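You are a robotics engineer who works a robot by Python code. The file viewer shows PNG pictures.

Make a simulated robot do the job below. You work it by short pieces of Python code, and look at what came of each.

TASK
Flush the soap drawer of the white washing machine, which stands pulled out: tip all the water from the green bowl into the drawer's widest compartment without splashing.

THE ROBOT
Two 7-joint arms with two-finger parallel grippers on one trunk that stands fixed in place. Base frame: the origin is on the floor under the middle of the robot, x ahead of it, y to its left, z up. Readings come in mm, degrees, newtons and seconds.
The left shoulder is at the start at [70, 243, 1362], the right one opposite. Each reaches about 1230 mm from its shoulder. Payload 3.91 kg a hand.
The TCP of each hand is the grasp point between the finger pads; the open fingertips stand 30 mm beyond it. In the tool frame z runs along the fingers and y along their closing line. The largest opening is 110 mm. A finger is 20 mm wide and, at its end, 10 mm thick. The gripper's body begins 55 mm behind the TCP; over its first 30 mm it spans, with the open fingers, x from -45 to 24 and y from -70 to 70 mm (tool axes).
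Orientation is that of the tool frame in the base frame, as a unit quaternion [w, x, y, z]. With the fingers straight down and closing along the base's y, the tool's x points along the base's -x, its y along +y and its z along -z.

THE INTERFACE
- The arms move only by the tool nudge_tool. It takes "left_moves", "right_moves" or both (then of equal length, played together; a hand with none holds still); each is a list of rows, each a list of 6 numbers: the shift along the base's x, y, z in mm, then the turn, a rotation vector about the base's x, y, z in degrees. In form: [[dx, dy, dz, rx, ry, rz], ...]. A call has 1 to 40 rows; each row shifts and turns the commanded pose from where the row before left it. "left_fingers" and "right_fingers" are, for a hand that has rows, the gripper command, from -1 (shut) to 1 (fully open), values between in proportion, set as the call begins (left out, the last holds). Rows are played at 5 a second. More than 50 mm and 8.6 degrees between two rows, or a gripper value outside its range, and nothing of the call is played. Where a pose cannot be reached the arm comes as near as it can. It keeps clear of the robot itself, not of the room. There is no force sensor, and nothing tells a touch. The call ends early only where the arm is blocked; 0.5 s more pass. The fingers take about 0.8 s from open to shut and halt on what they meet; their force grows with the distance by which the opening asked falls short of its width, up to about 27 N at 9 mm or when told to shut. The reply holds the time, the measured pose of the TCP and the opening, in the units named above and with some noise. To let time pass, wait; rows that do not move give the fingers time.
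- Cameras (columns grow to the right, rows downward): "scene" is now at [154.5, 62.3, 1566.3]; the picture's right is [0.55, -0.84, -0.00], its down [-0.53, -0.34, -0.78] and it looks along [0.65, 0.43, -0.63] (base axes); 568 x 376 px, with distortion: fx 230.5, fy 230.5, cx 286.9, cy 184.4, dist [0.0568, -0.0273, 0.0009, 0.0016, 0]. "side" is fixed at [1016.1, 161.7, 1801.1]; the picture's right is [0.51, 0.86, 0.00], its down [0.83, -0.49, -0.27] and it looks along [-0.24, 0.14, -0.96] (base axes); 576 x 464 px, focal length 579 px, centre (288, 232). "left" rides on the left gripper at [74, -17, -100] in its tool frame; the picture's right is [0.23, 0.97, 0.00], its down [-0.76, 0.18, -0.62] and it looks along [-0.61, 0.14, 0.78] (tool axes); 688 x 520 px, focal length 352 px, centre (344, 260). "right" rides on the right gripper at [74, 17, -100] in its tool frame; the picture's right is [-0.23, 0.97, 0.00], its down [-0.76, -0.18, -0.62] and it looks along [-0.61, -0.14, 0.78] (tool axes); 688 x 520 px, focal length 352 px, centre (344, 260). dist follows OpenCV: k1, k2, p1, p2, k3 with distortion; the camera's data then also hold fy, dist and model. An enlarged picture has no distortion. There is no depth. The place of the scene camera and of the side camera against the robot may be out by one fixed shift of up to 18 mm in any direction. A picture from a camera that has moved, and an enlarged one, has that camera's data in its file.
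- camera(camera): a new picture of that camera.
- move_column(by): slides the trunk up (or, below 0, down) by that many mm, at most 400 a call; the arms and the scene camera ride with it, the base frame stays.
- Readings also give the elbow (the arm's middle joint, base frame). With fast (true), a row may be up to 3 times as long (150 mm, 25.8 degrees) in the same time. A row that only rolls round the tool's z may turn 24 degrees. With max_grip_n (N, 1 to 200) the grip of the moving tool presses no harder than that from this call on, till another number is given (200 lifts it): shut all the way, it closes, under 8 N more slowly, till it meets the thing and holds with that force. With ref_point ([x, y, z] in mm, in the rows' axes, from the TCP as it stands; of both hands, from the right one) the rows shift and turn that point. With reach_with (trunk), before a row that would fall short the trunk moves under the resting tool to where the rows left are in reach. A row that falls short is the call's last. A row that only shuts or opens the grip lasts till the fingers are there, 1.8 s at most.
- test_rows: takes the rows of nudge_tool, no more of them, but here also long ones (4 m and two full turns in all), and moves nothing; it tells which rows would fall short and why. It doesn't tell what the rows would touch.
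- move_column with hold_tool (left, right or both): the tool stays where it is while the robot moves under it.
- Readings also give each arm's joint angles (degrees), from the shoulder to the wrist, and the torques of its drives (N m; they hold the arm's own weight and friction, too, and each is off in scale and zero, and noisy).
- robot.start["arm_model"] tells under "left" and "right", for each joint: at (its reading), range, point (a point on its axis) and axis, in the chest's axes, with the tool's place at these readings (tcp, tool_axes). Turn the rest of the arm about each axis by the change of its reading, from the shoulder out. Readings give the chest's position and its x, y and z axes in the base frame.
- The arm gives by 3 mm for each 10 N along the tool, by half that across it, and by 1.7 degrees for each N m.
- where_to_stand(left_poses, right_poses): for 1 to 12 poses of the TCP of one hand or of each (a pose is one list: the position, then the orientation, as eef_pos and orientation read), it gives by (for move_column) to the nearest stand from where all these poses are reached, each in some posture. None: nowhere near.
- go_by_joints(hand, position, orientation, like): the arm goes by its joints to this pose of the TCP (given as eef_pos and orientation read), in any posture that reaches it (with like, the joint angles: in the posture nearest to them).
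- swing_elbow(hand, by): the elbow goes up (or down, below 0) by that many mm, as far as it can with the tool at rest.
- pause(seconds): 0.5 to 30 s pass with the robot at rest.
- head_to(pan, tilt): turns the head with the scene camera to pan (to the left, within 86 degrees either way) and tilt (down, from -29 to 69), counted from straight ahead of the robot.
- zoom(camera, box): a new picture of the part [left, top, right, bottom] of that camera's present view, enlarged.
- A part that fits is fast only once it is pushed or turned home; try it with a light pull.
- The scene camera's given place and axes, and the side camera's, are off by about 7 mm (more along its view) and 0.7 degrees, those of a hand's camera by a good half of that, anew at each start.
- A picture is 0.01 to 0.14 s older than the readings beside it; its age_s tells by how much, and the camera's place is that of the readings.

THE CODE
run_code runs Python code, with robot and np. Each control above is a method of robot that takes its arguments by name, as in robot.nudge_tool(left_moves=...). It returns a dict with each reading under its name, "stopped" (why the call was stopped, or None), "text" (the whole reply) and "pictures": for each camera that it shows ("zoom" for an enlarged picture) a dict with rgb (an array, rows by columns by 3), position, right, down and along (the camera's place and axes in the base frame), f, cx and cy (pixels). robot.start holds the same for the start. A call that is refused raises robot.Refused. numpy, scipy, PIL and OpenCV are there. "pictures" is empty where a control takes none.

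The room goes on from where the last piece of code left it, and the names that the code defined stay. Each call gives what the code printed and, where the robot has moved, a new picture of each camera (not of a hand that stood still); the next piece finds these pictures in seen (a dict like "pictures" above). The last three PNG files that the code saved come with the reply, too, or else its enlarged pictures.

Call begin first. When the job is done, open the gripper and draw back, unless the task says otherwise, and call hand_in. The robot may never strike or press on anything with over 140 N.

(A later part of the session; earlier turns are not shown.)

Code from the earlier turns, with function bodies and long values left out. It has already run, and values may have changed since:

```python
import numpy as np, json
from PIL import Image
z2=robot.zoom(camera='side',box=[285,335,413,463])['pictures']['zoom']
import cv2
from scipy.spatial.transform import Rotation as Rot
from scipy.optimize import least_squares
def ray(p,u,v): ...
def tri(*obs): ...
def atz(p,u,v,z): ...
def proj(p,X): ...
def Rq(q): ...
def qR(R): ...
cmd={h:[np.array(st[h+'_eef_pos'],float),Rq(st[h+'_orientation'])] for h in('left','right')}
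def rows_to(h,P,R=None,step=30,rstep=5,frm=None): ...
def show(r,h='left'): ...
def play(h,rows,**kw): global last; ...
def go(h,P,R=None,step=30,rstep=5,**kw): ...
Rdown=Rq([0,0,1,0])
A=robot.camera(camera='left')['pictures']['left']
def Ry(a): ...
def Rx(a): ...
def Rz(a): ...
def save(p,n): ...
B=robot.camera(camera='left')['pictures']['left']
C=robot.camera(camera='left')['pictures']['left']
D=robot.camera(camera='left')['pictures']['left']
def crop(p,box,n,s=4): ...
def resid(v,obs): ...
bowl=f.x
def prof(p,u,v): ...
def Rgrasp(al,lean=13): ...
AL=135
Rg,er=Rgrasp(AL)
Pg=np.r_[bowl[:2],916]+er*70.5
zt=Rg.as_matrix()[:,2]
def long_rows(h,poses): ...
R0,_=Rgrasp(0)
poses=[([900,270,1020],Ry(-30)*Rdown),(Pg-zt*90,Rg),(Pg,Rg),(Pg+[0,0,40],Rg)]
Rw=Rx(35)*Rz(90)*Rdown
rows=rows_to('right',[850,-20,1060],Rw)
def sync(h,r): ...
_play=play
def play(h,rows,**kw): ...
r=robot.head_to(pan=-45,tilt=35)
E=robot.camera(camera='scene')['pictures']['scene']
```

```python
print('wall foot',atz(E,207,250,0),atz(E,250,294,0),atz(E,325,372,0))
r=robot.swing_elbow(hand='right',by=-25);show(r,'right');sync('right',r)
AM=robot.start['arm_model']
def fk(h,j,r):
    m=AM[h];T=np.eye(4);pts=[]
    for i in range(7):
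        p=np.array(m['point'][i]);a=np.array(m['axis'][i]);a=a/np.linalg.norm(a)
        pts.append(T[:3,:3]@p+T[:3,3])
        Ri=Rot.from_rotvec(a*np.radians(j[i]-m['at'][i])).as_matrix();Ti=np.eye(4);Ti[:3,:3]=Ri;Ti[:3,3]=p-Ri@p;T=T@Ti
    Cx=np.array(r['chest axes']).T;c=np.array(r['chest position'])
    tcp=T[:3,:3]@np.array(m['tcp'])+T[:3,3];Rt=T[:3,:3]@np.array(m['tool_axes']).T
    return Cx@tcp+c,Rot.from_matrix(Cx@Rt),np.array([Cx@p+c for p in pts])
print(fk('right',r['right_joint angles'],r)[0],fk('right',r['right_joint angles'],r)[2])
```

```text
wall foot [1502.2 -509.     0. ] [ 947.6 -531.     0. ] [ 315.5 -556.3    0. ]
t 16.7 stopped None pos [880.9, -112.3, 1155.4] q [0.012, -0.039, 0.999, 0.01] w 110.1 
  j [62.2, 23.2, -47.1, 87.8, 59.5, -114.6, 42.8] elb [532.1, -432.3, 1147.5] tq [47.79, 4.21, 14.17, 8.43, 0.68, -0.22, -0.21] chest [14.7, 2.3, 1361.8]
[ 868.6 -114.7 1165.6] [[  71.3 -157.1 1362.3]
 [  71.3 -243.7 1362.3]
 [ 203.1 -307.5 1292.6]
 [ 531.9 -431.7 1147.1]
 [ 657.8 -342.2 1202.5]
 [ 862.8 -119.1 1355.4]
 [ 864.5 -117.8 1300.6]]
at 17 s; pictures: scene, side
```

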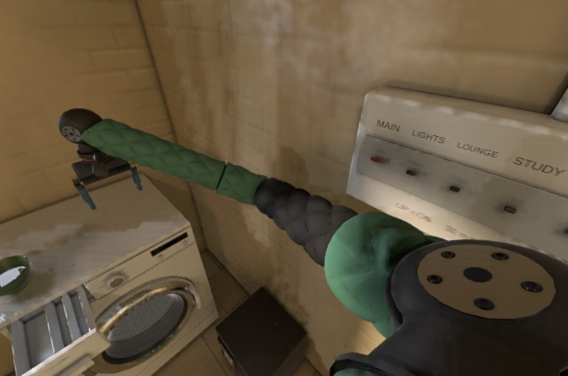

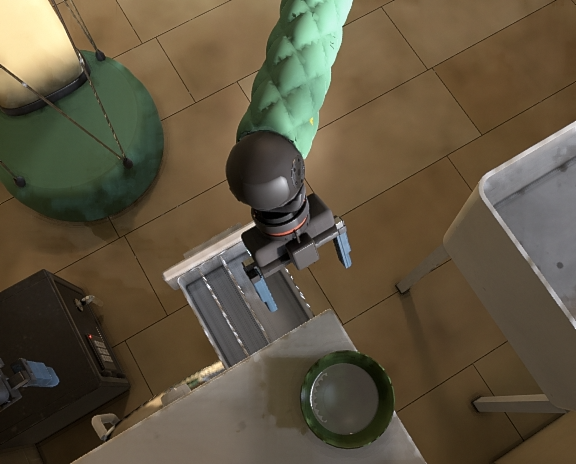

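```python
rr=r
def ik(h,P,R,ey,j0,r):
    rg=np.array(AM[h]['range'])
    def f(j):
        p,Rt,pts=fk(h,j,r)
        return np.r_[p-P,(Rt*R.inv()).as_rotvec(degrees=True)*5,(pts[3][1]-ey)*0.5]
    s=least_squares(f,np.clip(j0,rg[:,0]+1,rg[:,1]-1),bounds=(rg[:,0],rg[:,1]));return s.x,s.cost
j0=np.array(rr['right_joint angles'])
for P,R in (([850,20,960],Rw),([850,-20,1060],Rw)):
  for ey in (-380,-340,-300):
    j,c=ik('right',np.array(P),R,ey,j0,rr)
    print(P,ey,j,round(c,2))
    for t in (0.1,0.25,.5,.75,1):
        p,Rt,pts=fk('right',j0+(j-j0)*t,rr);print('    ',t,p,'elbow',pts[3],'wrist',pts[5])
```

```text
[850, 20, 960] -380 [ 44.5  17.3 -43.4  82.5  67.8 -82.6 -48.6] 0.0
     0.1 [ 869.6 -100.5 1142.7] elbow [ 526.7 -426.6 1132.2] wrist [ 865.  -116.2 1331.9]
     0.25 [ 869.6  -79.3 1109.3] elbow [ 518.  -418.9 1110.2] wrist [ 866.7 -111.8 1296.4]
     0.5 [ 866.2  -44.5 1056.2] elbow [ 500.9 -406.  1074.3] wrist [ 866.  -104.3 1236.5]
     0.75 [ 859.4  -11.1 1006.5] elbow [ 480.6 -393.1 1039.9] wrist [ 860.4  -96.7 1176.1]
     1 [850.  20. 960.] elbow [ 457.3 -380.  1007.1] wrist [ 850.   -89.  1115.5]
[850, 20, 960] -340 [ 40.5  12.5 -34.8  82.5  60.9 -88.6 -51.5] 0.0
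     0.1 [ 869.5  -99.6 1143.7] elbow [ 526.5 -422.7 1128.7] wrist [ 864.9 -115.4 1333. ]
     0.25 [ 869.4  -77.4 1111.5] elbow [ 516.7 -409.1 1101.4] wrist [ 866.6 -110.2 1298.5]
     0.5 [ 866.2  -42.  1059.3] elbow [ 496.1 -386.2 1057.4] wrist [ 866.1 -102.3 1239.4]
     0.75 [ 859.6   -9.3 1009. ] elbow [ 470.4 -363.2 1015.5] wrist [ 860.7  -95.3 1178.3]
     1 [850.  20. 960.] elbow [ 439.7 -340.   976.6] wrist [ 850.   -89.  1115.5]
[850, 20, 960] -300 [ 37.6   7.8 -27.6  82.5  54.5 -93.6 -54.6] 0.0
     0.1 [ 869.5  -98.  1145.3] elbow [ 526.6 -418.8 1126. ] wrist [ 864.7 -114.1 1334.5]
     0.25 [ 869.6  -74.2 1114.9] elbow [ 516.3 -399.3 1094.8] wrist [ 866.4 -107.4 1301.9]
     0.5 [ 866.7  -38.  1064.2] elbow [ 493.  -366.4 1044.7] wrist [ 866.2  -98.8 1244.2]
     0.75 [ 860.2   -6.4 1012.9] elbow [ 462.4 -333.3  997.9] wrist [ 861.1  -92.9 1182. ]
     1 [850.  20. 960.] elbow [ 425.1 -300.   955.5] wrist [ 850.   -89.  1115.5]
[850, -20, 1060] -380 [ 45.4  16.8 -34.1  87.9  67.1 -93.9 -46.3] 0.0
     0.1 [ 867.4 -103.4 1153. ] elbow [ 527.3 -426.5 1133.3] wrist [ 862.5 -118.9 1342.2]
     0.25 [ 865.1  -87.  1135. ] elbow [ 519.5 -418.8 1112.9] wrist [ 861.7 -119.2 1322.2]
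     0.5 [ 860.5  -61.5 1107.4] elbow [ 504.3 -405.9 1079.5] wrist [ 859.3 -120.9 1287.8]
     0.75 [ 855.3  -39.  1082.5] elbow [ 486.3 -392.9 1047.1] wrist [ 855.5 -124.2 1252.3]
     1 [ 850.  -20. 1060.] elbow [ 465.5 -380.  1016.1] wrist [ 850.  -129.  1215.6]
[850, -20, 1060] -340 [ 42.5  12.1 -27.3  87.9  61.1 -99.2 -48.9] 0.0
     0.1 [ 867.2 -101.7 1154.3] elbow [ 527.5 -422.6 1130.6] wrist [ 862.3 -117.3 1343.6]
     0.25 [ 864.8  -83.6 1137.9] elbow [ 519.5 -408.9 1106.1] wrist [ 861.3 -115.9 1325. ]
     0.5 [ 860.1  -57.1 1111.6] elbow [ 502.4 -386.  1066.2] wrist [ 859.  -116.7 1291.9]
     0.75 [ 855.1  -35.7 1085.9] elbow [ 480.9 -363.1 1027.9] wrist [ 855.4 -121.2 1255.5]
     1 [ 850.  -20. 1060.] elbow [ 455.  -340.   991.7] wrist [ 850.  -129.  1215.5]
[850, -20, 1060] -300 [  40.4    7.4  -21.2   87.9   55.2 -103.9  -51.9] 0.0
     0.1 [ 867.3  -99.8 1156.1] elbow [ 527.9 -418.7 1128.5] wrist [ 862.  -115.4 1345.3]
     0.25 [ 864.9  -79.6 1141.8] elbow [ 520.  -399.1 1100.9] wrist [ 860.9 -112.  1328.9]
     0.5 [ 860.4  -52.  1117.3] elbow [ 501.4 -366.2 1056.1] wrist [ 858.7 -111.9 1297.5]
     0.75 [ 855.6  -32.1 1090.5] elbow [ 476.6 -333.2 1013.7] wrist [ 855.5 -117.8 1260. ]
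     1 [ 850.  -20. 1060.] elbow [ 445.9 -300.   974.6] wrist [ 850.  -129.  1215.5]
at 17 s; pictures: none, as the robot has not moved
```

```python
r=robot.go_by_joints(hand='right',position=[850,15,965],orientation=qR(Rw),like=[40.5,12.5,-34.8,82.5,60.9,-88.6,-51.5]);show(r,'right');sync('right',r)
r=robot.head_to(pan=13,tilt=42)
```

```text
t 20.2 stopped None pos [850.2, 14.4, 966.1] q [0.21, -0.674, 0.676, 0.212] w 110.1 
  j [42.6, 16.7, -39.8, 85.3, 65.4, -85.8, -48.1] elb [447.3, -373.5, 997.9] tq [43.21, 2.6, 11.81, 13.54, 1.08, 0.24, -0.07] chest [12.8, 3.1, 1361.6]
at 22 s; pictures: scene, right, side
```

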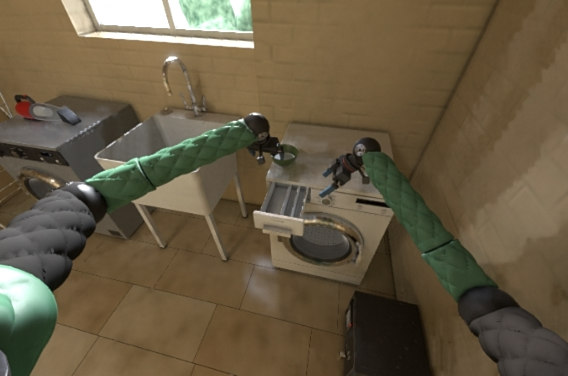

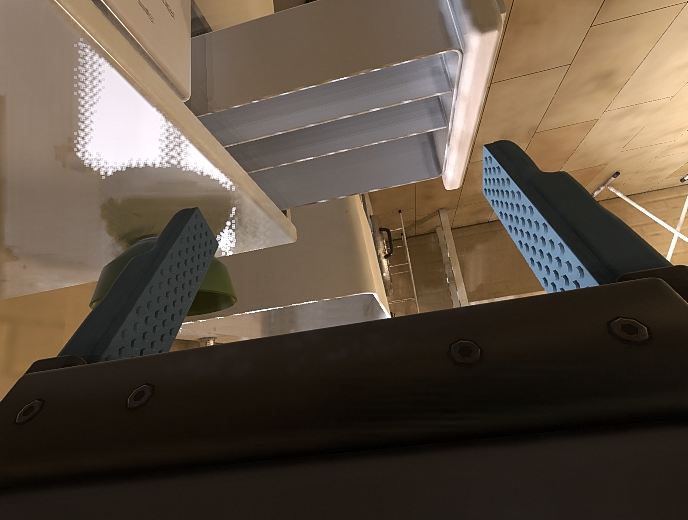

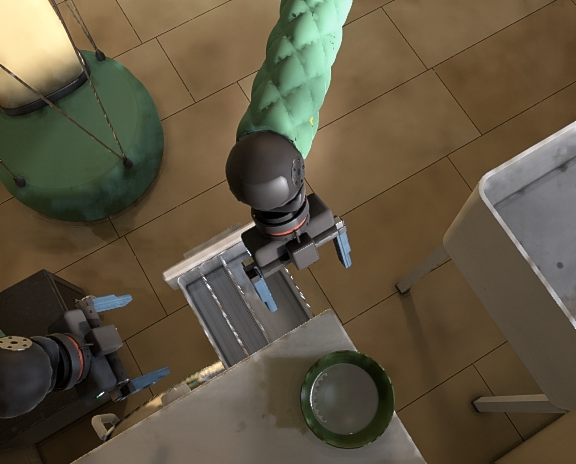

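```python
F=robot.camera(camera='right')['pictures']['right']
print('corner',tri((A,356,254),(B,360,313),(C,442,9),(D,474,53),(F,297,241)))
print('div1 front',tri((A,272.5,26),(B,283,117),(F,447,127)))
print('div2 front',tri((A,216,10),(B,228.5,104),(F,451,92)))
print('left front',tri((A,376,50),(B,380,139),(F,442,176)))
print('panel left back top',tri((A,406,53),(B,409,142),(F,445,189)))
def aty(p,u,v,y):
    o,d=ray(p,u,v);return o+d*(y-o[1])/d[1]
print('left wall top',aty(F,290,208,267),aty(F,400,185,267),'div1',aty(F,250,173,184),aty(F,420,133,182))
r=go('left',Pg-zt*75,Rg,step=20,rstep=4,left_fingers=-0.25);robot.pause(seconds=0.5)
G=robot.camera(camera='left')['pictures']['left']
def overlay(p,n,sets,s=1):
    a=np.array(Image.fromarray(p['rgb']).resize((int(p['rgb'].shape[1]*s),int(p['rgb'].shape[0]*s)),Image.BICUBIC))
    for X,col in sets:
        for u,v in proj(p,X):
            if abs(u)<5000 and abs(v)<5000: cv2.circle(a,(int((u+.5)*s),int((v+.5)*s)),1,col,-1)
    Image.fromarray(a).save(n+'.png')
def circ(c,rad,R=Rot.identity(),n=48):
    th=np.linspace(0,2*np.pi,n,endpoint=False);return np.array(c)+R.apply(np.c_[rad*np.cos(th),rad*np.sin(th),0*th])
overlay(G,'Go',[(circ(bowl[:3],bowl[3]),(255,0,0)),([Pg],(255,255,0))],1.5)
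```

```text
corner (array([949.4, 296.8, 846.8]), [3.0, 2.1, 3.0, 1.1, 2.5])
div1 front (array([767.5, 181. , 812.2]), [1.4, 1.7, 0.7])
div2 front (array([767.5, 136. , 812.8]), [1.1, 1.0, 0.2])
left front (array([765.6, 267.2, 813.8]), [1.4, 1.6, 0.4])
panel left back top (array([761.3, 291.7, 818.4]), [1.3, 1.5, 0.3])
left wall top [945.3 267.  812.8] [813.  267.  813.5] div1 [957.2 184.  809.8] [790.7 182.  810.8]
t 25.8 stopped None pos [1017.7, 296.3, 991.0] q [0.042, -0.382, 0.917, -0.104] w 41.1 
  j [59.6, 29.1, -48.7, 63.3, 59.9, -86.0, 67.0] elb [499.0, 480.8, 1136.1] tq [64.28, 4.62, 15.07, 13.11, 0.07, 0.25, 0.03] chest [15.9, 2.3, 1360.3]
  err 4.3 mm 0.3 deg
at 26 s; pictures: scene, left, side, Go.png
```

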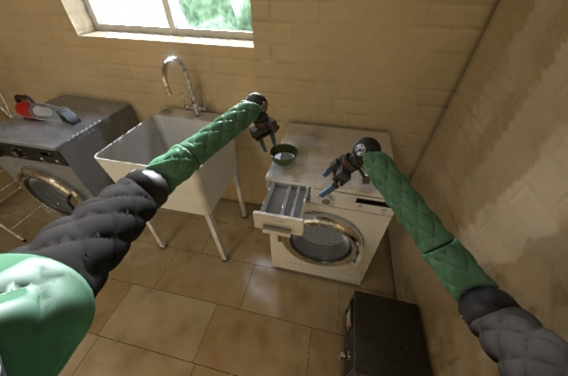

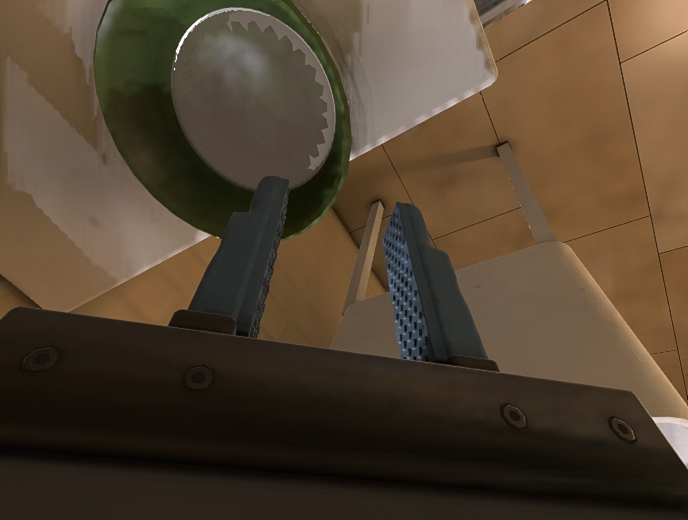

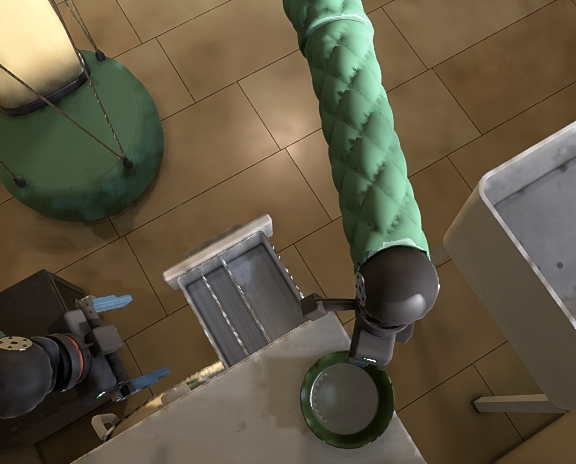

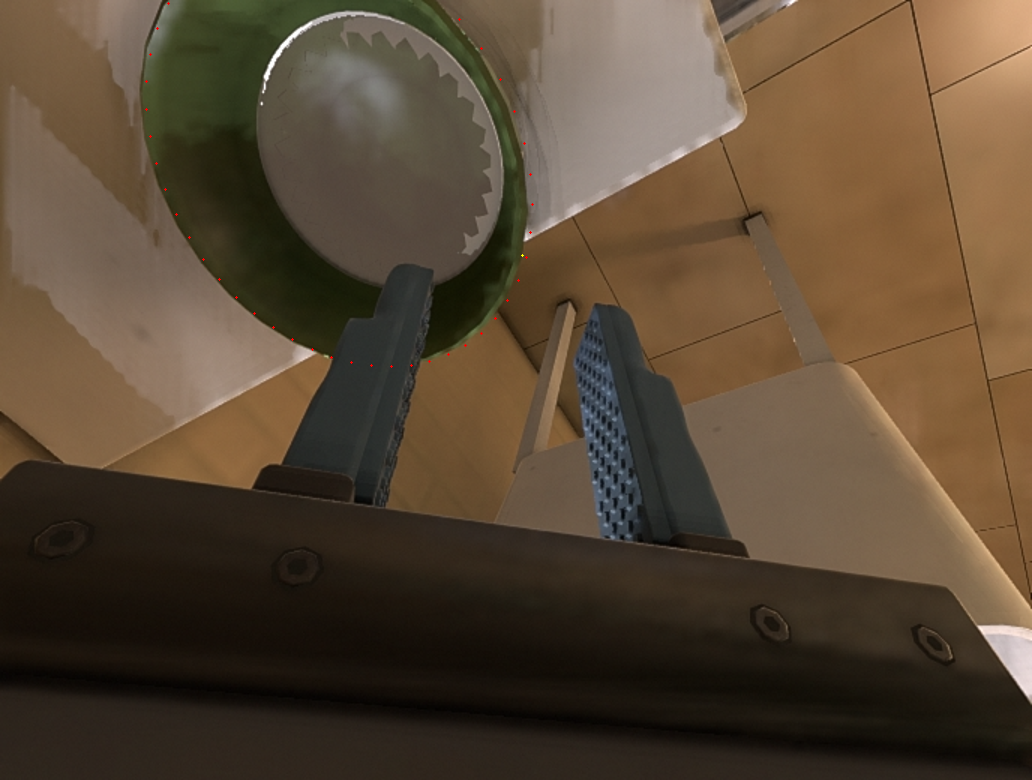

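```python
def rows_from(h,poses):
    return long_rows(h,poses)
def ease(n): 
    t=np.arange(1,n+1)/n;return t*t*(3-2*t)
poses=[]
for t in ease(30):
    R,e=Rgrasp(AL*(1-t));c=np.r_[bowl[:2],990]*(1-t)+np.array([912,225,990])*t
    poses.append((c+e*70.5,R))
poses=[(np.r_[bowl[:2],990]+er*70.5,Rg)]+poses
r=play('left',rows_from('left',poses))
for th,lz in ((20,920),(40,865),(60,845),(80,835),(100,830),(115,830)):
    Rt=Ry(-th);r=go('left',np.array([840,225,lz])+Rt.apply([142.5,0,0]),Rt*R0,step=15,rstep=4)
    print('   right elbow',r['right_elbow'])
```

```text
t 32.9 stopped None pos [982.9, 223.0, 991.2] q [-0.078, 0.701, 0.704, -0.08] w 41.1 
  j [68.8, 23.0, -64.9, 55.0, 70.7, -102.3, -61.7] elb [554.3, 423.4, 1192.8] tq [68.91, 0.65, 15.02, 9.15, 0.25, -0.21, -0.05] chest [15.3, 1.3, 1361.1]
  err 2.4 mm 0.3 deg
t 34.2 stopped None pos [971.4, 221.0, 973.2] q [0.045, 0.704, 0.708, 0.043] w 41.1 
  j [63.7, 30.1, -64.6, 71.6, 60.6, -86.9, -54.1] elb [512.7, 483.0, 1162.2] tq [63.64, 3.1, 17.97, 8.94, -0.07, -0.01, -0.07] chest [14.7, 2.2, 1360.9]
  err 6.5 mm 0.4 deg
time_s: 34.2
left_eef_pos: [971.4, 221.0, 973.2]
left_orientation: [0.045, 0.704, 0.708, 0.043]
left_gripper_width: 41.1
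left_joint angles: [63.7, 30.1, -64.6, 71.6, 60.6, -86.9, -54.1]
left_joint torques: [63.64, 3.1, 17.97, 8.94, -0.07, -0.01, -0.07]
left_elbow: [512.7, 483.0, 1162.2]
right_eef_pos: [850.4, 14.2, 965.9]
right_orientation: [0.21, -0.674, 0.676, 0.212]
right_gripper_width: 110.1
right_joint angles: [42.6, 16.7, -39.8, 85.4, 65.4, -85.8, -48.0]
right_joint torques: [41.48, 3.12, 10.47, 13.52, 1.13, 0.28, -0.09]
right_elbow: [442.1, -374.9, 994.7]
left joints allow a turn about the tool's z of: [120.0, -270.0]
trunk travel left (down, up): [-807.0, 133.0]
chest position: [14.7, 2.2, 1360.9]
chest axes: [[0.9999, -0.0001, -0.011], [0.0001, 1.0, -0.0013], [0.011, 0.0013, 0.9999]]
head pan, tilt: [13.1, 41.9]
   right elbow [442.1, -374.9, 994.7]
t 35.7 stopped None pos [948.9, 223.2, 959.6] q [0.167, 0.689, 0.686, 0.165] w 41.1 
  j [58.5, 36.8, -65.9, 86.0, 45.4, -71.9, -43.9] elb [465.8, 540.2, 1140.6] tq [59.95, 3.49, 20.34, 10.12, -0.3, 0.34, -0.06] chest [14.7, 2.0, 1360.6]
  err 3.5 mm 0.3 deg
   right elbow [446.6, -375.1, 993.8]
t 37.4 stopped None pos [910.8, 221.4, 972.1] q [0.283, 0.648, 0.649, 0.283] w 41.1 
  j [52.1, 42.2, -65.0, 98.6, 23.2, -62.9, -30.6] elb [412.4, 581.2, 1112.2] tq [51.46, 6.35, 19.23, 10.52, -0.73, 0.55, -0.16] chest [14.3, 2.1, 1360.6]
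  err 5.2 mm 0.2 deg
   right elbow [446.6, -375.1, 993.8]
t 39.1 stopped None pos [864.7, 221.2, 978.3] q [0.389, 0.59, 0.59, 0.39] w 41.1 
  j [43.0, 45.3, -62.8, 106.8, -5.1, -56.9, -16.1] elb [360.4, 603.1, 1079.1] tq [44.65, 7.87, 17.82, 11.85, -0.97, 0.32, -0.12] chest [13.1, 2.6, 1360.9]
  err 4.8 mm 0.2 deg
   right elbow [446.9, -375.2, 992.3]
t 40.6 stopped None pos [815.1, 220.5, 974.1] q [0.489, 0.513, 0.512, 0.485] w 41.1 
  j [31.4, 45.2, -58.5, 109.6, -38.5, -53.3, 0.3] elb [296.6, 604.2, 1029.4] tq [37.74, 9.76, 16.63, 14.45, -1.09, 0.14, -0.01] chest [12.1, 2.6, 1361.7]
  err 5.9 mm 0.3 deg
   right elbow [446.9, -375.2, 992.3]
t 41.9 stopped None pos [777.5, 221.5, 962.4] q [0.55, 0.445, 0.442, 0.551] w 41.1 
  j [25.3, 44.2, -57.6, 107.9, -65.0, -54.9, 15.5] elb [263.6, 596.2, 999.3] tq [34.67, 10.21, 14.22, 15.45, -1.12, -0.41, 0.03] chest [11.9, 2.5, 1361.4]
  err 5.3 mm 0.4 deg
   right elbow [446.9, -375.2, 992.3]
at 42 s; pictures: scene, left, side
```

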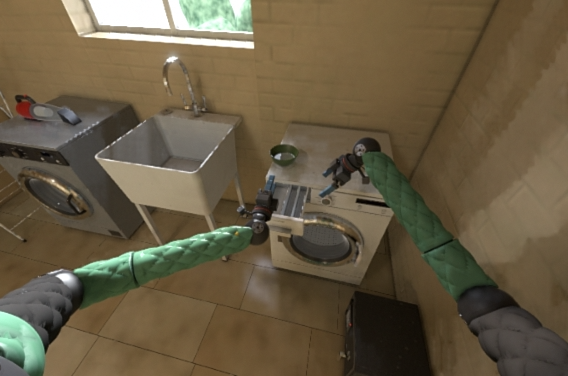

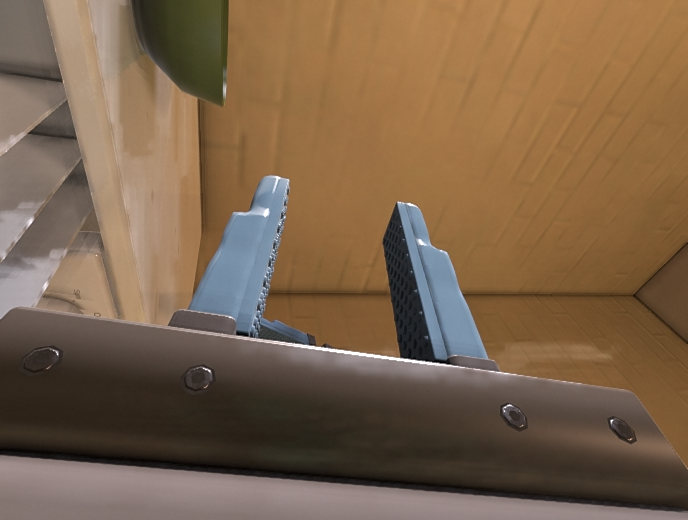

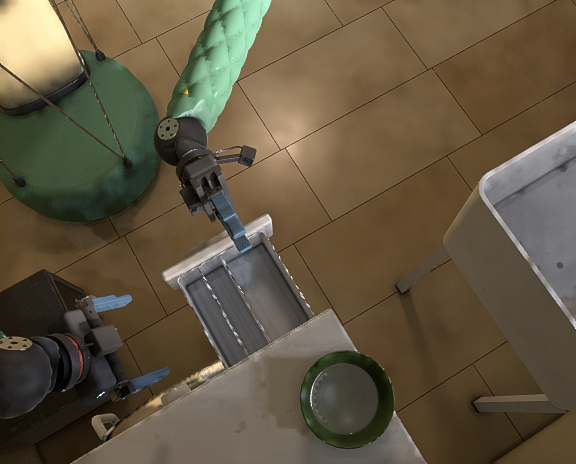

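```python
def _play(h,rows,**kw):
    global last
    r=robot.nudge_tool(**{h+'_moves':rows},**kw);last=r
    for row in rows:
        cmd[h][0]=cmd[h][0]+np.array(row[:3]);cmd[h][1]=Rot.from_rotvec(row[3:],degrees=True)*cmd[h][1]
    show(r,h)
    print('  err',np.array(r[h+'_eef_pos'])-cmd[h][0],'%.1f deg'%np.degrees((Rq(r[h+'_orientation'])*cmd[h][1].inv()).magnitude()))
    if r['stopped']: print(r['text'])
    return r
r=go('left',[980,225,1000],R0,step=20,rstep=5)
r=go('left',Pg-zt*75,Rg,step=20,rstep=5)
r=go('left',Pg-zt*42,Rg,step=8);r=robot.pause(seconds=0.7);show(r)
G=robot.camera(camera='left')['pictures']['left']
overlay(G,'Go',[(circ(bowl[:3],bowl[3]),(255,0,0)),([Pg],(255,255,0))],1.5)
F2=robot.zoom(camera='right',box=[60,200,300,380])['pictures']['zoom'];save(F2,'F2')
```

```text
t 47.0 stopped None pos [977.6, 221.7, 1004.6] q [-0.08, 0.704, 0.702, -0.081] w 41.1 
  j [68.5, 23.3, -63.1, 56.8, 69.8, -104.3, -61.2] elb [549.1, 425.3, 1190.2] tq [68.65, 0.69, 15.12, 9.96, 0.22, -0.25, 0.01] chest [16.8, 0.4, 1361.1]
  err [-2.4 -3.3  4.6] 0.2 deg
t 52.7 stopped None pos [1015.8, 296.4, 992.7] q [0.041, -0.383, 0.917, -0.105] w 41.1 
  j [59.0, 28.7, -47.1, 63.4, 58.8, -86.7, 66.9] elb [502.7, 479.7, 1133.1] tq [64.71, 4.71, 14.67, 13.35, 0.15, 0.52, -0.09] chest [15.2, 2.1, 1361.8]
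  err [-2.9 -3.6  3.6] 0.4 deg
t 54.2 stopped None pos [1022.3, 292.6, 962.2] q [0.041, -0.381, 0.918, -0.105] w 41.1 
  j [58.1, 27.4, -47.3, 60.6, 57.9, -84.4, 65.4] elb [503.3, 466.5, 1125.8] tq [64.48, 4.6, 14.54, 13.9, 0.35, 0.39, 0.08] chest [15.4, 1.9, 1361.8]
  err [-1.6 -2.2  5.3] 0.3 deg
t 55.0 stopped None pos [1022.2, 292.5, 962.3] q [0.041, -0.381, 0.918, -0.106] w 41.1 
  j [58.1, 27.4, -47.3, 60.6, 57.9, -84.4, 65.4] elb [503.3, 466.5, 1125.8] tq [64.94, 4.34, 14.34, 13.83, 0.23, 0.35, 0.02] chest [15.2, 2.0, 1361.8]
at 56 s; pictures: scene, left, side, Go.png, F2.png
```

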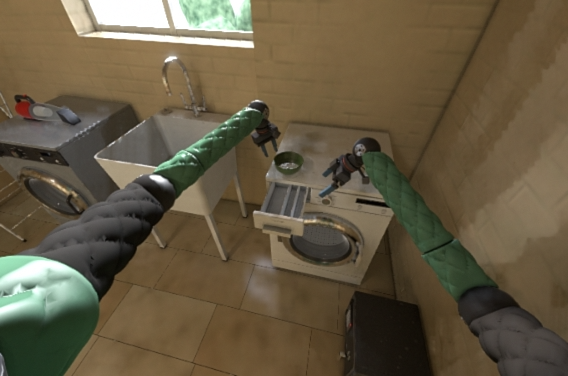

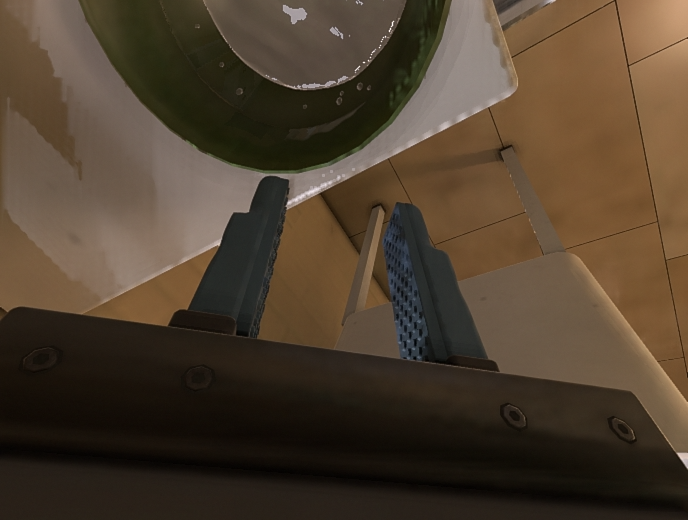

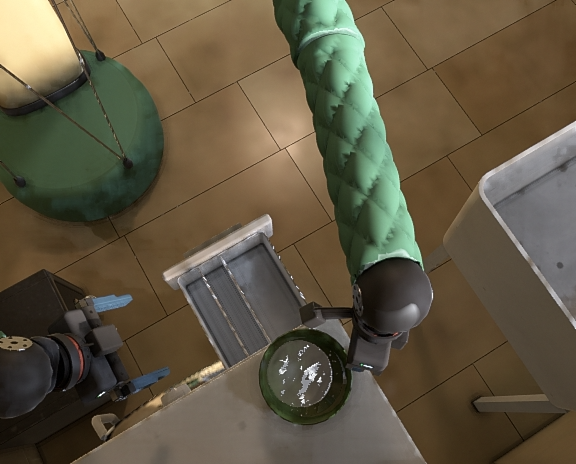

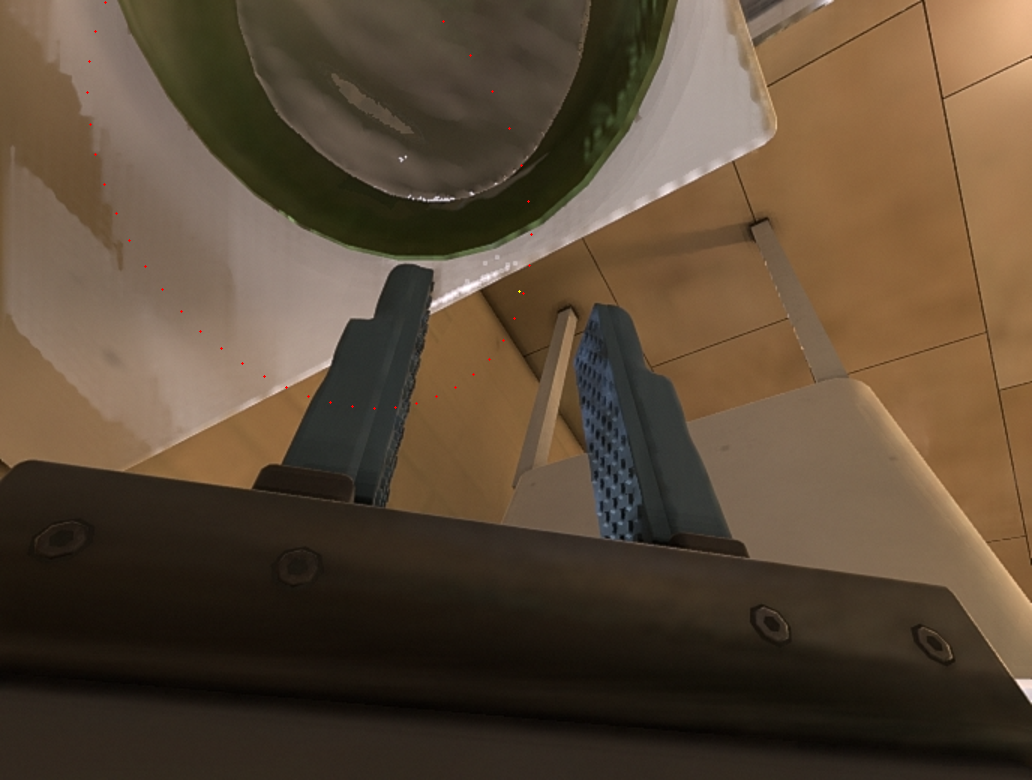

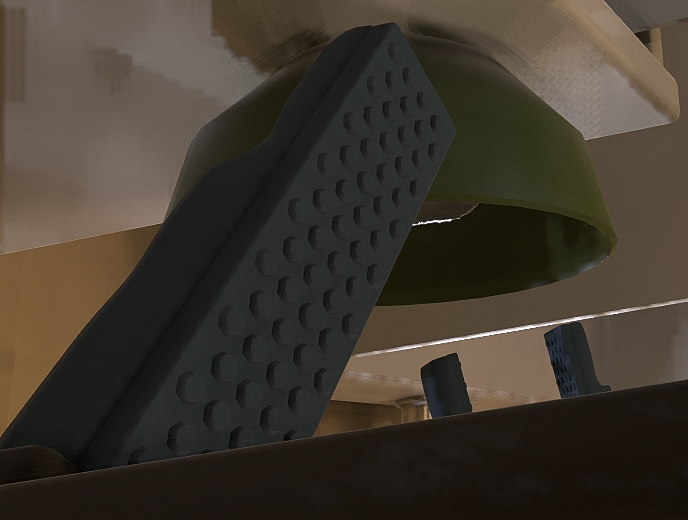

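```python
r=go('left',Pg-zt*90,Rg,step=10)
r=go('left',[950,220,1030],Ry(-10)*Rdown,step=15,rstep=4)
r=robot.pause(seconds=3)
H=robot.camera(camera='left')['pictures']['left']
Hz=robot.zoom(camera='left',box=[140,50,440,290])['pictures']['zoom'];save(Hz,'Hz')
s2=robot.zoom(camera='side',box=[200,290,420,464])['pictures']['zoom'];save(s2,'s2')
```

```text
t 60.0 stopped None pos [1014.8, 300.1, 1008.4] q [0.042, -0.381, 0.918, -0.105] w 41.1 
  j [59.2, 29.1, -46.0, 64.5, 58.6, -88.2, 66.9] elb [501.8, 484.1, 1135.7] tq [65.3, 3.88, 15.0, 12.86, 0.34, 0.45, -0.1] chest [14.9, 2.1, 1361.8]
  err [-1.5 -2.3  4.7] 0.2 deg
t 62.9 stopped None pos [948.8, 216.7, 1034.4] q [0.087, 0.0, 0.996, 0.003] w 41.1 
  j [61.4, 31.6, -57.0, 80.4, 56.0, -93.3, 38.1] elb [495.4, 497.1, 1154.1] tq [61.21, 3.11, 18.01, 10.01, 0.0, 0.4, -0.07] chest [14.8, 1.6, 1361.4]
  err [-1.2 -3.3  4.4] 0.3 deg
at 66 s; pictures: scene, left, side, Hz.png, s2.png
```

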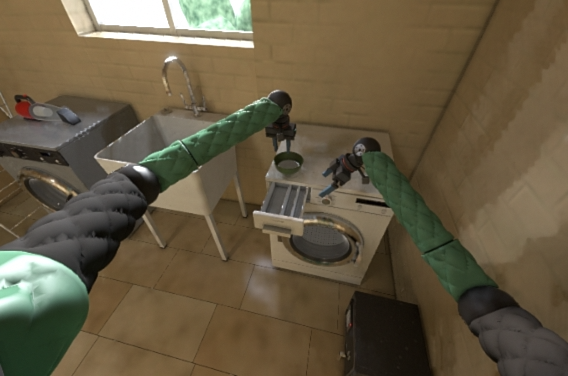

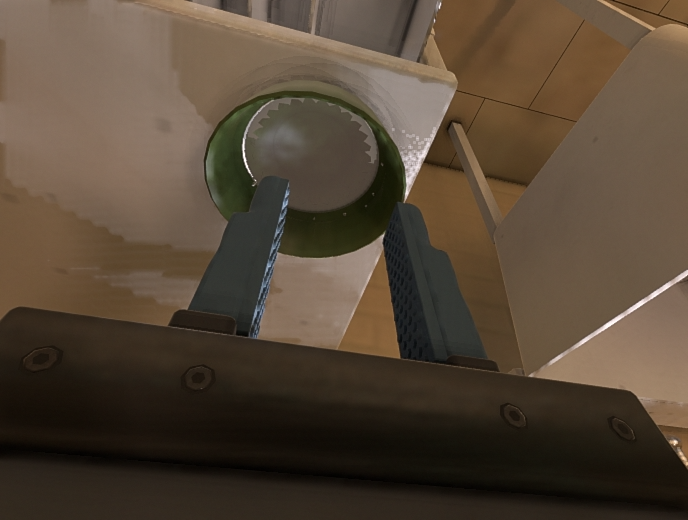

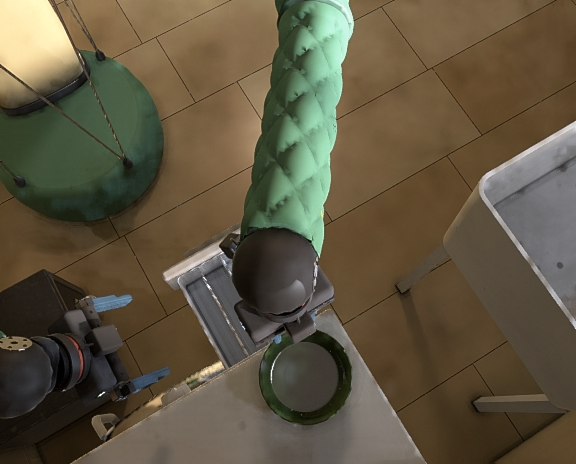

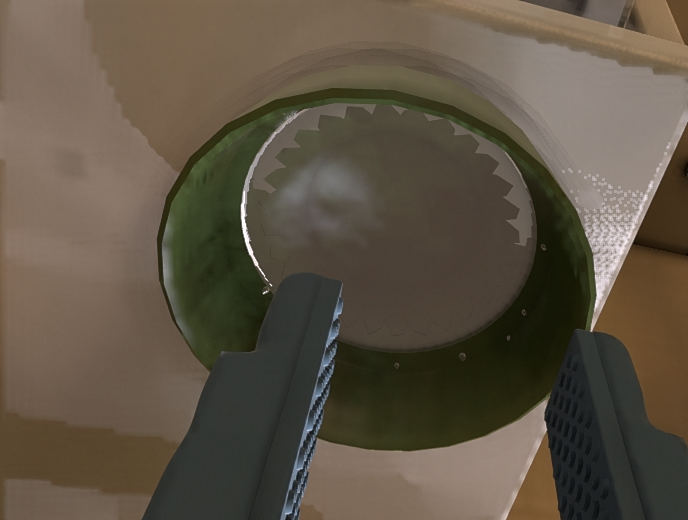

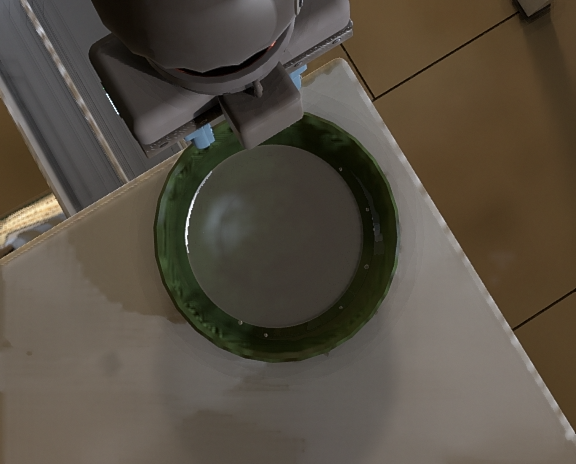

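```python
rimH=[(157,260),(162,205),(186,160),(225,122),(274,97),(331,87),(390,89),(450,104),(505,134),(551,174),(583,224),(595,277),(591,326),(547,398),(495,431),(436,449),(372,449),(322,440),(205,366),(172,315)]
f=least_squares(lambda v:resid([v[0],v[1],916.5,v[2]],[(Hz,rimH)]),[1030,200,72],diff_step=1e-4);print(f.x,np.sqrt(np.mean(f.fun**2)))
bowl0=bowl.copy();bowl=np.r_[f.x[:2],916.5,72.]
print('moved',bowl[:2]-bowl0[:2],'side says',atz(s2,277,235,921)-atz(z2,282,234,921))
Pg=np.r_[bowl[:2],916]+er*70.5
off=np.array([-1.5,-2.5,4.5])
r=go('left',Pg-zt*90-off,Rg,step=15,rstep=4)
r=go('left',Pg-zt*50-off,Rg,step=8);r=robot.pause(seconds=0.7);show(r)
G=robot.camera(camera='left')['pictures']['left']
overlay(G,'Go',[(circ(bowl[:3],bowl[3]),(255,0,0)),([Pg],(255,255,0))],1.5)
```

```text
[1018.7  202.9   71.4] 0.7285986556888
moved [-61.7 -35.4] side says [-58.9 -35.3   0. ]
t 68.7 stopped None pos [953.2, 267.0, 1003.9] q [0.044, -0.378, 0.919, -0.105] w 41.1 
  j [54.3, 32.4, -46.3, 77.6, 58.6, -89.8, 74.7] elb [466.9, 510.1, 1108.0] tq [60.4, 5.64, 16.18, 13.58, 0.15, 0.39, -0.04] chest [13.9, 1.9, 1363.0]
  err [-2.8 -2.6  4.7] 0.3 deg
t 70.3 stopped None pos [961.6, 259.7, 963.2] q [0.043, -0.382, 0.917, -0.104] w 41.1 
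  j [53.1, 30.8, -46.8, 74.5, 57.1, -87.0, 73.6] elb [467.5, 495.6, 1094.5] tq [60.51, 4.91, 16.09, 13.75, 0.01, 0.29, 0.06] chest [14.3, 1.5, 1363.0]
  err [-0.8 -3.5  3. ] 0.2 deg
t 71.0 stopped None pos [961.5, 259.7, 963.3] q [0.043, -0.382, 0.917, -0.104] w 41.1 
  j [53.1, 30.8, -46.8, 74.5, 57.0, -87.0, 73.7] elb [467.5, 495.6, 1094.5] tq [60.56, 5.09, 16.24, 13.64, 0.14, 0.41, 0.03] chest [14.2, 1.5, 1363.0]
at 71 s; pictures: scene, left, side, Go.png
```

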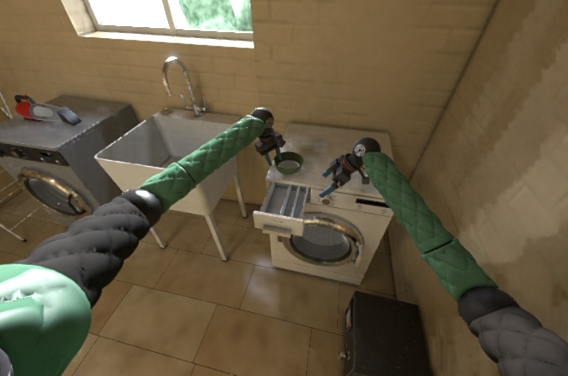

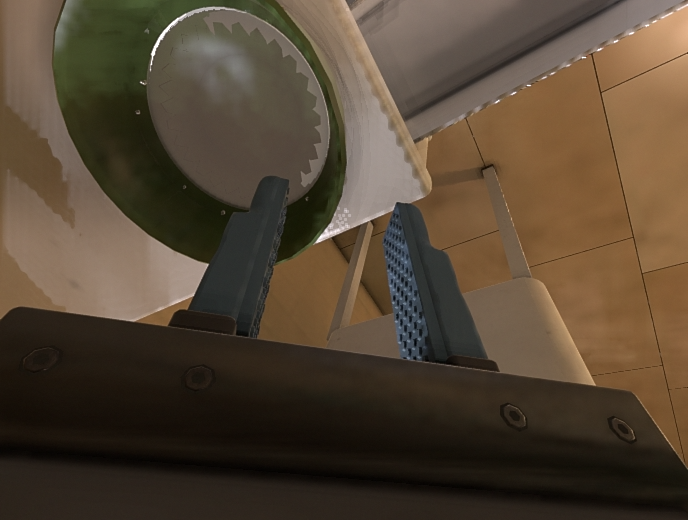

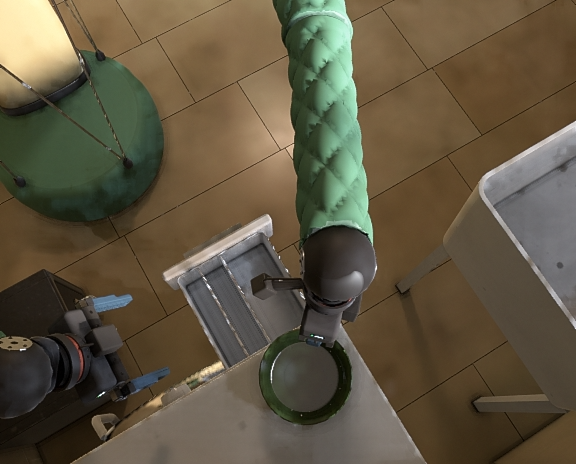

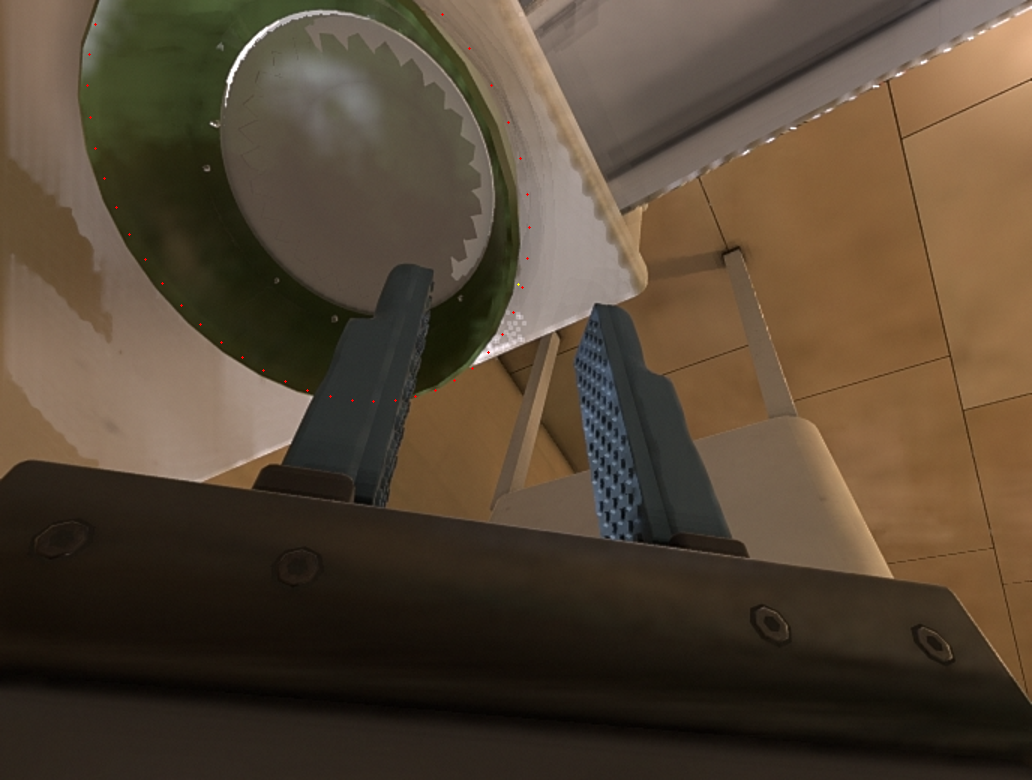

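```python
rimG=[(58,22),(54,55),(56,88),(66,125),(84,163),(109,197),(140,226),(174,250),(205,262),(282,263),(318,240),(338,208),(347,168),(345,128)]
f=least_squares(lambda v:resid([v[0],v[1],v[2],v[3]],[(Hz,rimH),(G,rimG),(G,rimG)]),[1019,203,916,72],diff_step=1e-4);print(f.x,np.sqrt(np.mean(f.fun**2)))
f=least_squares(lambda v:resid([v[0],v[1],916.5,72],[(G,rimG)]),[1019,203],diff_step=1e-4);print(f.x,np.sqrt(np.mean(f.fun**2)))
bowl[:2]=f.x
Pg=np.r_[bowl[:2],916]+er*70.3
off=np.array([-0.8,-3.3,3.3])
r=go('left',Pg-zt*30-off,Rg,step=8)
r=go('left',Pg-off,Rg,step=6);r=robot.pause(seconds=0.5);show(r);print(Pg)
G=robot.camera(camera='left')['pictures']['left']
def tool2base(r,pts,h='left'): return np.array(r[h+'_eef_pos'])+Rq(r[h+'_orientation']).apply(pts)
w=r['left_gripper_width']/2
overlay(G,'Go',[(circ(bowl[:3],bowl[3]),(255,0,0)),(tool2base(r,[[a,b,c] for a in(-10,10) for b in(-w,w) for c in (0,15,30)]+[[0,0,0]]),(255,255,0))],1.5)
F2=robot.zoom(camera='right',box=[130,200,370,380])['pictures']['zoom'];save(F2,'F2')
```

```text
[1015.8  202.5  921.7   70. ] 2.2542243543231812
[1021.9  202.7] 0.9057181234106638
t 72.2 stopped None pos [966.2, 257.6, 946.6] q [0.043, -0.382, 0.917, -0.104] w 41.1 
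  j [52.7, 29.8, -47.1, 72.4, 56.4, -85.6, 72.7] elb [469.0, 487.0, 1090.2] tq [61.25, 4.29, 15.84, 13.11, 0.25, 0.42, -0.01] chest [14.1, 1.5, 1363.0]
  err [-2.1 -2.9  4.7] 0.2 deg
t 73.8 stopped None pos [972.1, 252.5, 915.4] q [0.043, -0.382, 0.917, -0.104] w 41.1 
  j [51.9, 28.5, -47.4, 69.6, 55.5, -83.4, 71.4] elb [469.2, 476.7, 1081.7] tq [60.91, 5.03, 15.05, 14.57, 0.03, 0.48, 0.01] chest [14.2, 1.7, 1362.5]
  err [-0.9 -3.3  2.7] 0.2 deg
t 74.3 stopped None pos [972.1, 252.8, 915.6] q [0.043, -0.382, 0.917, -0.104] w 41.1 
  j [51.9, 28.5, -47.4, 69.7, 55.4, -83.4, 71.4] elb [469.2, 476.7, 1081.7] tq [61.24, 4.49, 15.1, 13.25, 0.15, 0.38, 0.02] chest [14.1, 1.7, 1362.5]
[972.2 252.5 916. ]
at 74 s; pictures: scene, left, side, Go.png, F2.png
```

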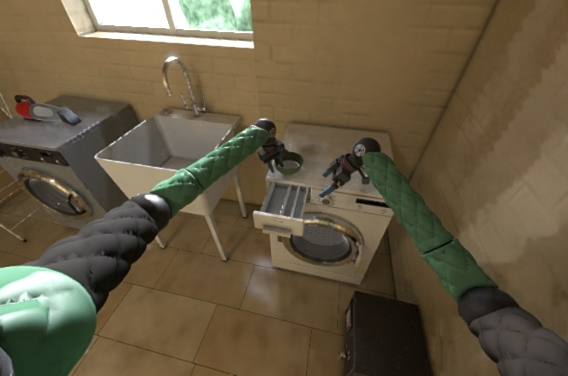

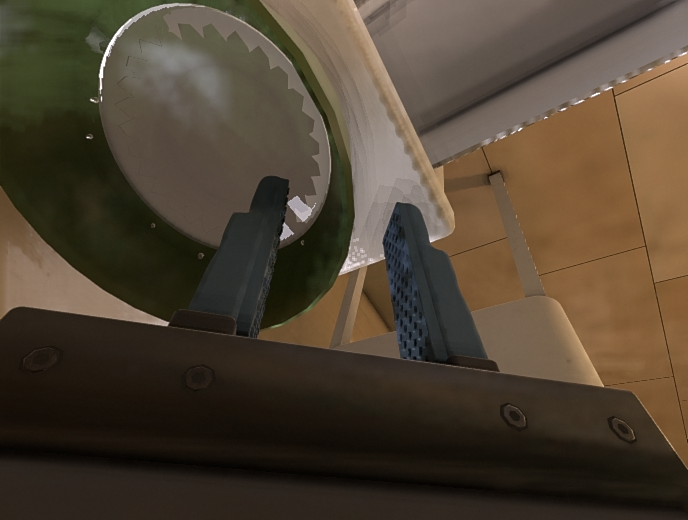

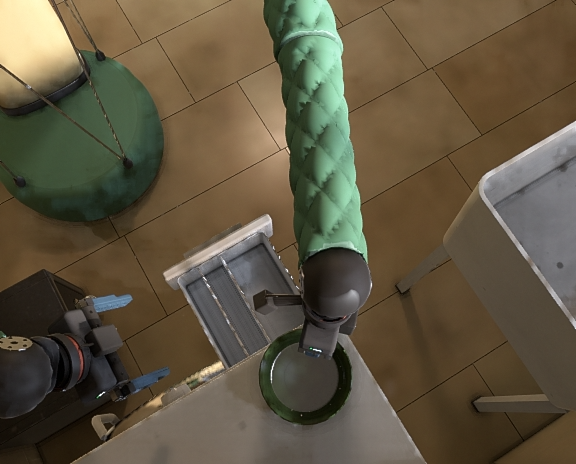

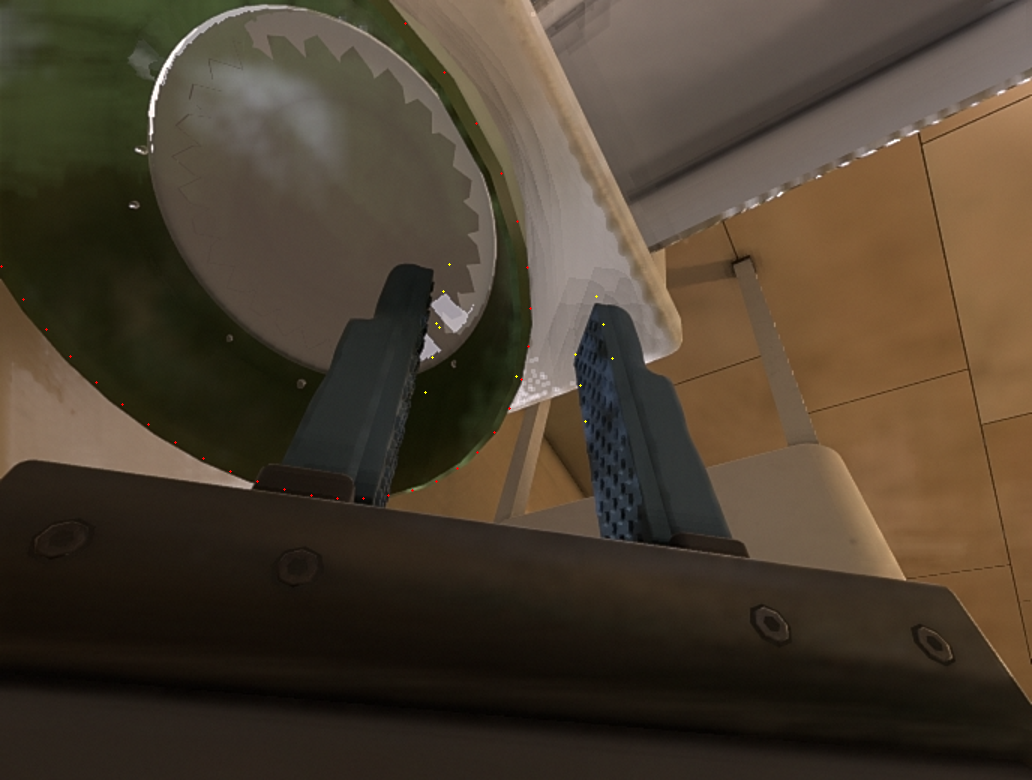

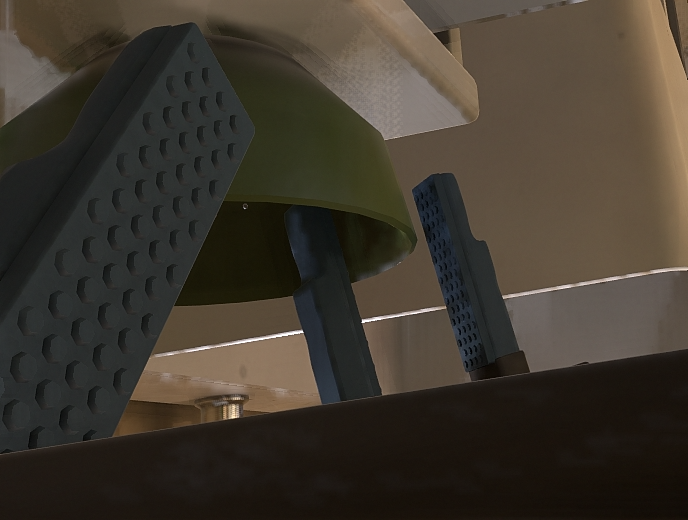

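```python
Z=[[0,0,0,0,0,0]]
r=play('left',Z*2,left_fingers=-0.75)
r=play('left',Z*4,left_fingers=-1)
r=robot.pause(seconds=1);show(r)
F2=robot.zoom(camera='right',box=[130,200,370,380])['pictures']['zoom'];save(F2,'F2')
```

```text
t 75.3 stopped None pos [971.6, 252.3, 915.5] q [0.042, -0.382, 0.917, -0.104] w 14.1 
  j [51.9, 28.5, -47.4, 69.7, 55.5, -83.5, 71.5] elb [469.2, 476.7, 1081.7] tq [61.0, 4.22, 15.23, 13.74, 0.12, 0.33, 0.05] chest [14.1, 1.7, 1362.5]
  err [-1.4 -3.5  2.8] 0.3 deg
t 76.5 stopped None pos [972.1, 253.2, 917.1] q [0.041, -0.382, 0.917, -0.103] w 3.7 
  j [52.0, 28.4, -47.4, 69.5, 55.5, -83.6, 71.5] elb [469.7, 476.1, 1084.0] tq [59.56, 4.88, 15.12, 13.81, 0.34, 0.18, -0.07] chest [14.2, 1.7, 1362.5]
  err [-0.9 -2.6  4.4] 0.4 deg
t 77.5 stopped None pos [972.1, 253.3, 917.1] q [0.041, -0.382, 0.917, -0.103] w 3.7 
  j [52.0, 28.4, -47.4, 69.5, 55.5, -83.6, 71.5] elb [469.7, 476.1, 1084.0] tq [59.85, 4.86, 14.79, 13.64, 0.23, 0.08, -0.08] chest [14.2, 1.7, 1362.5]
at 78 s; pictures: scene, left, side, F2.png
```

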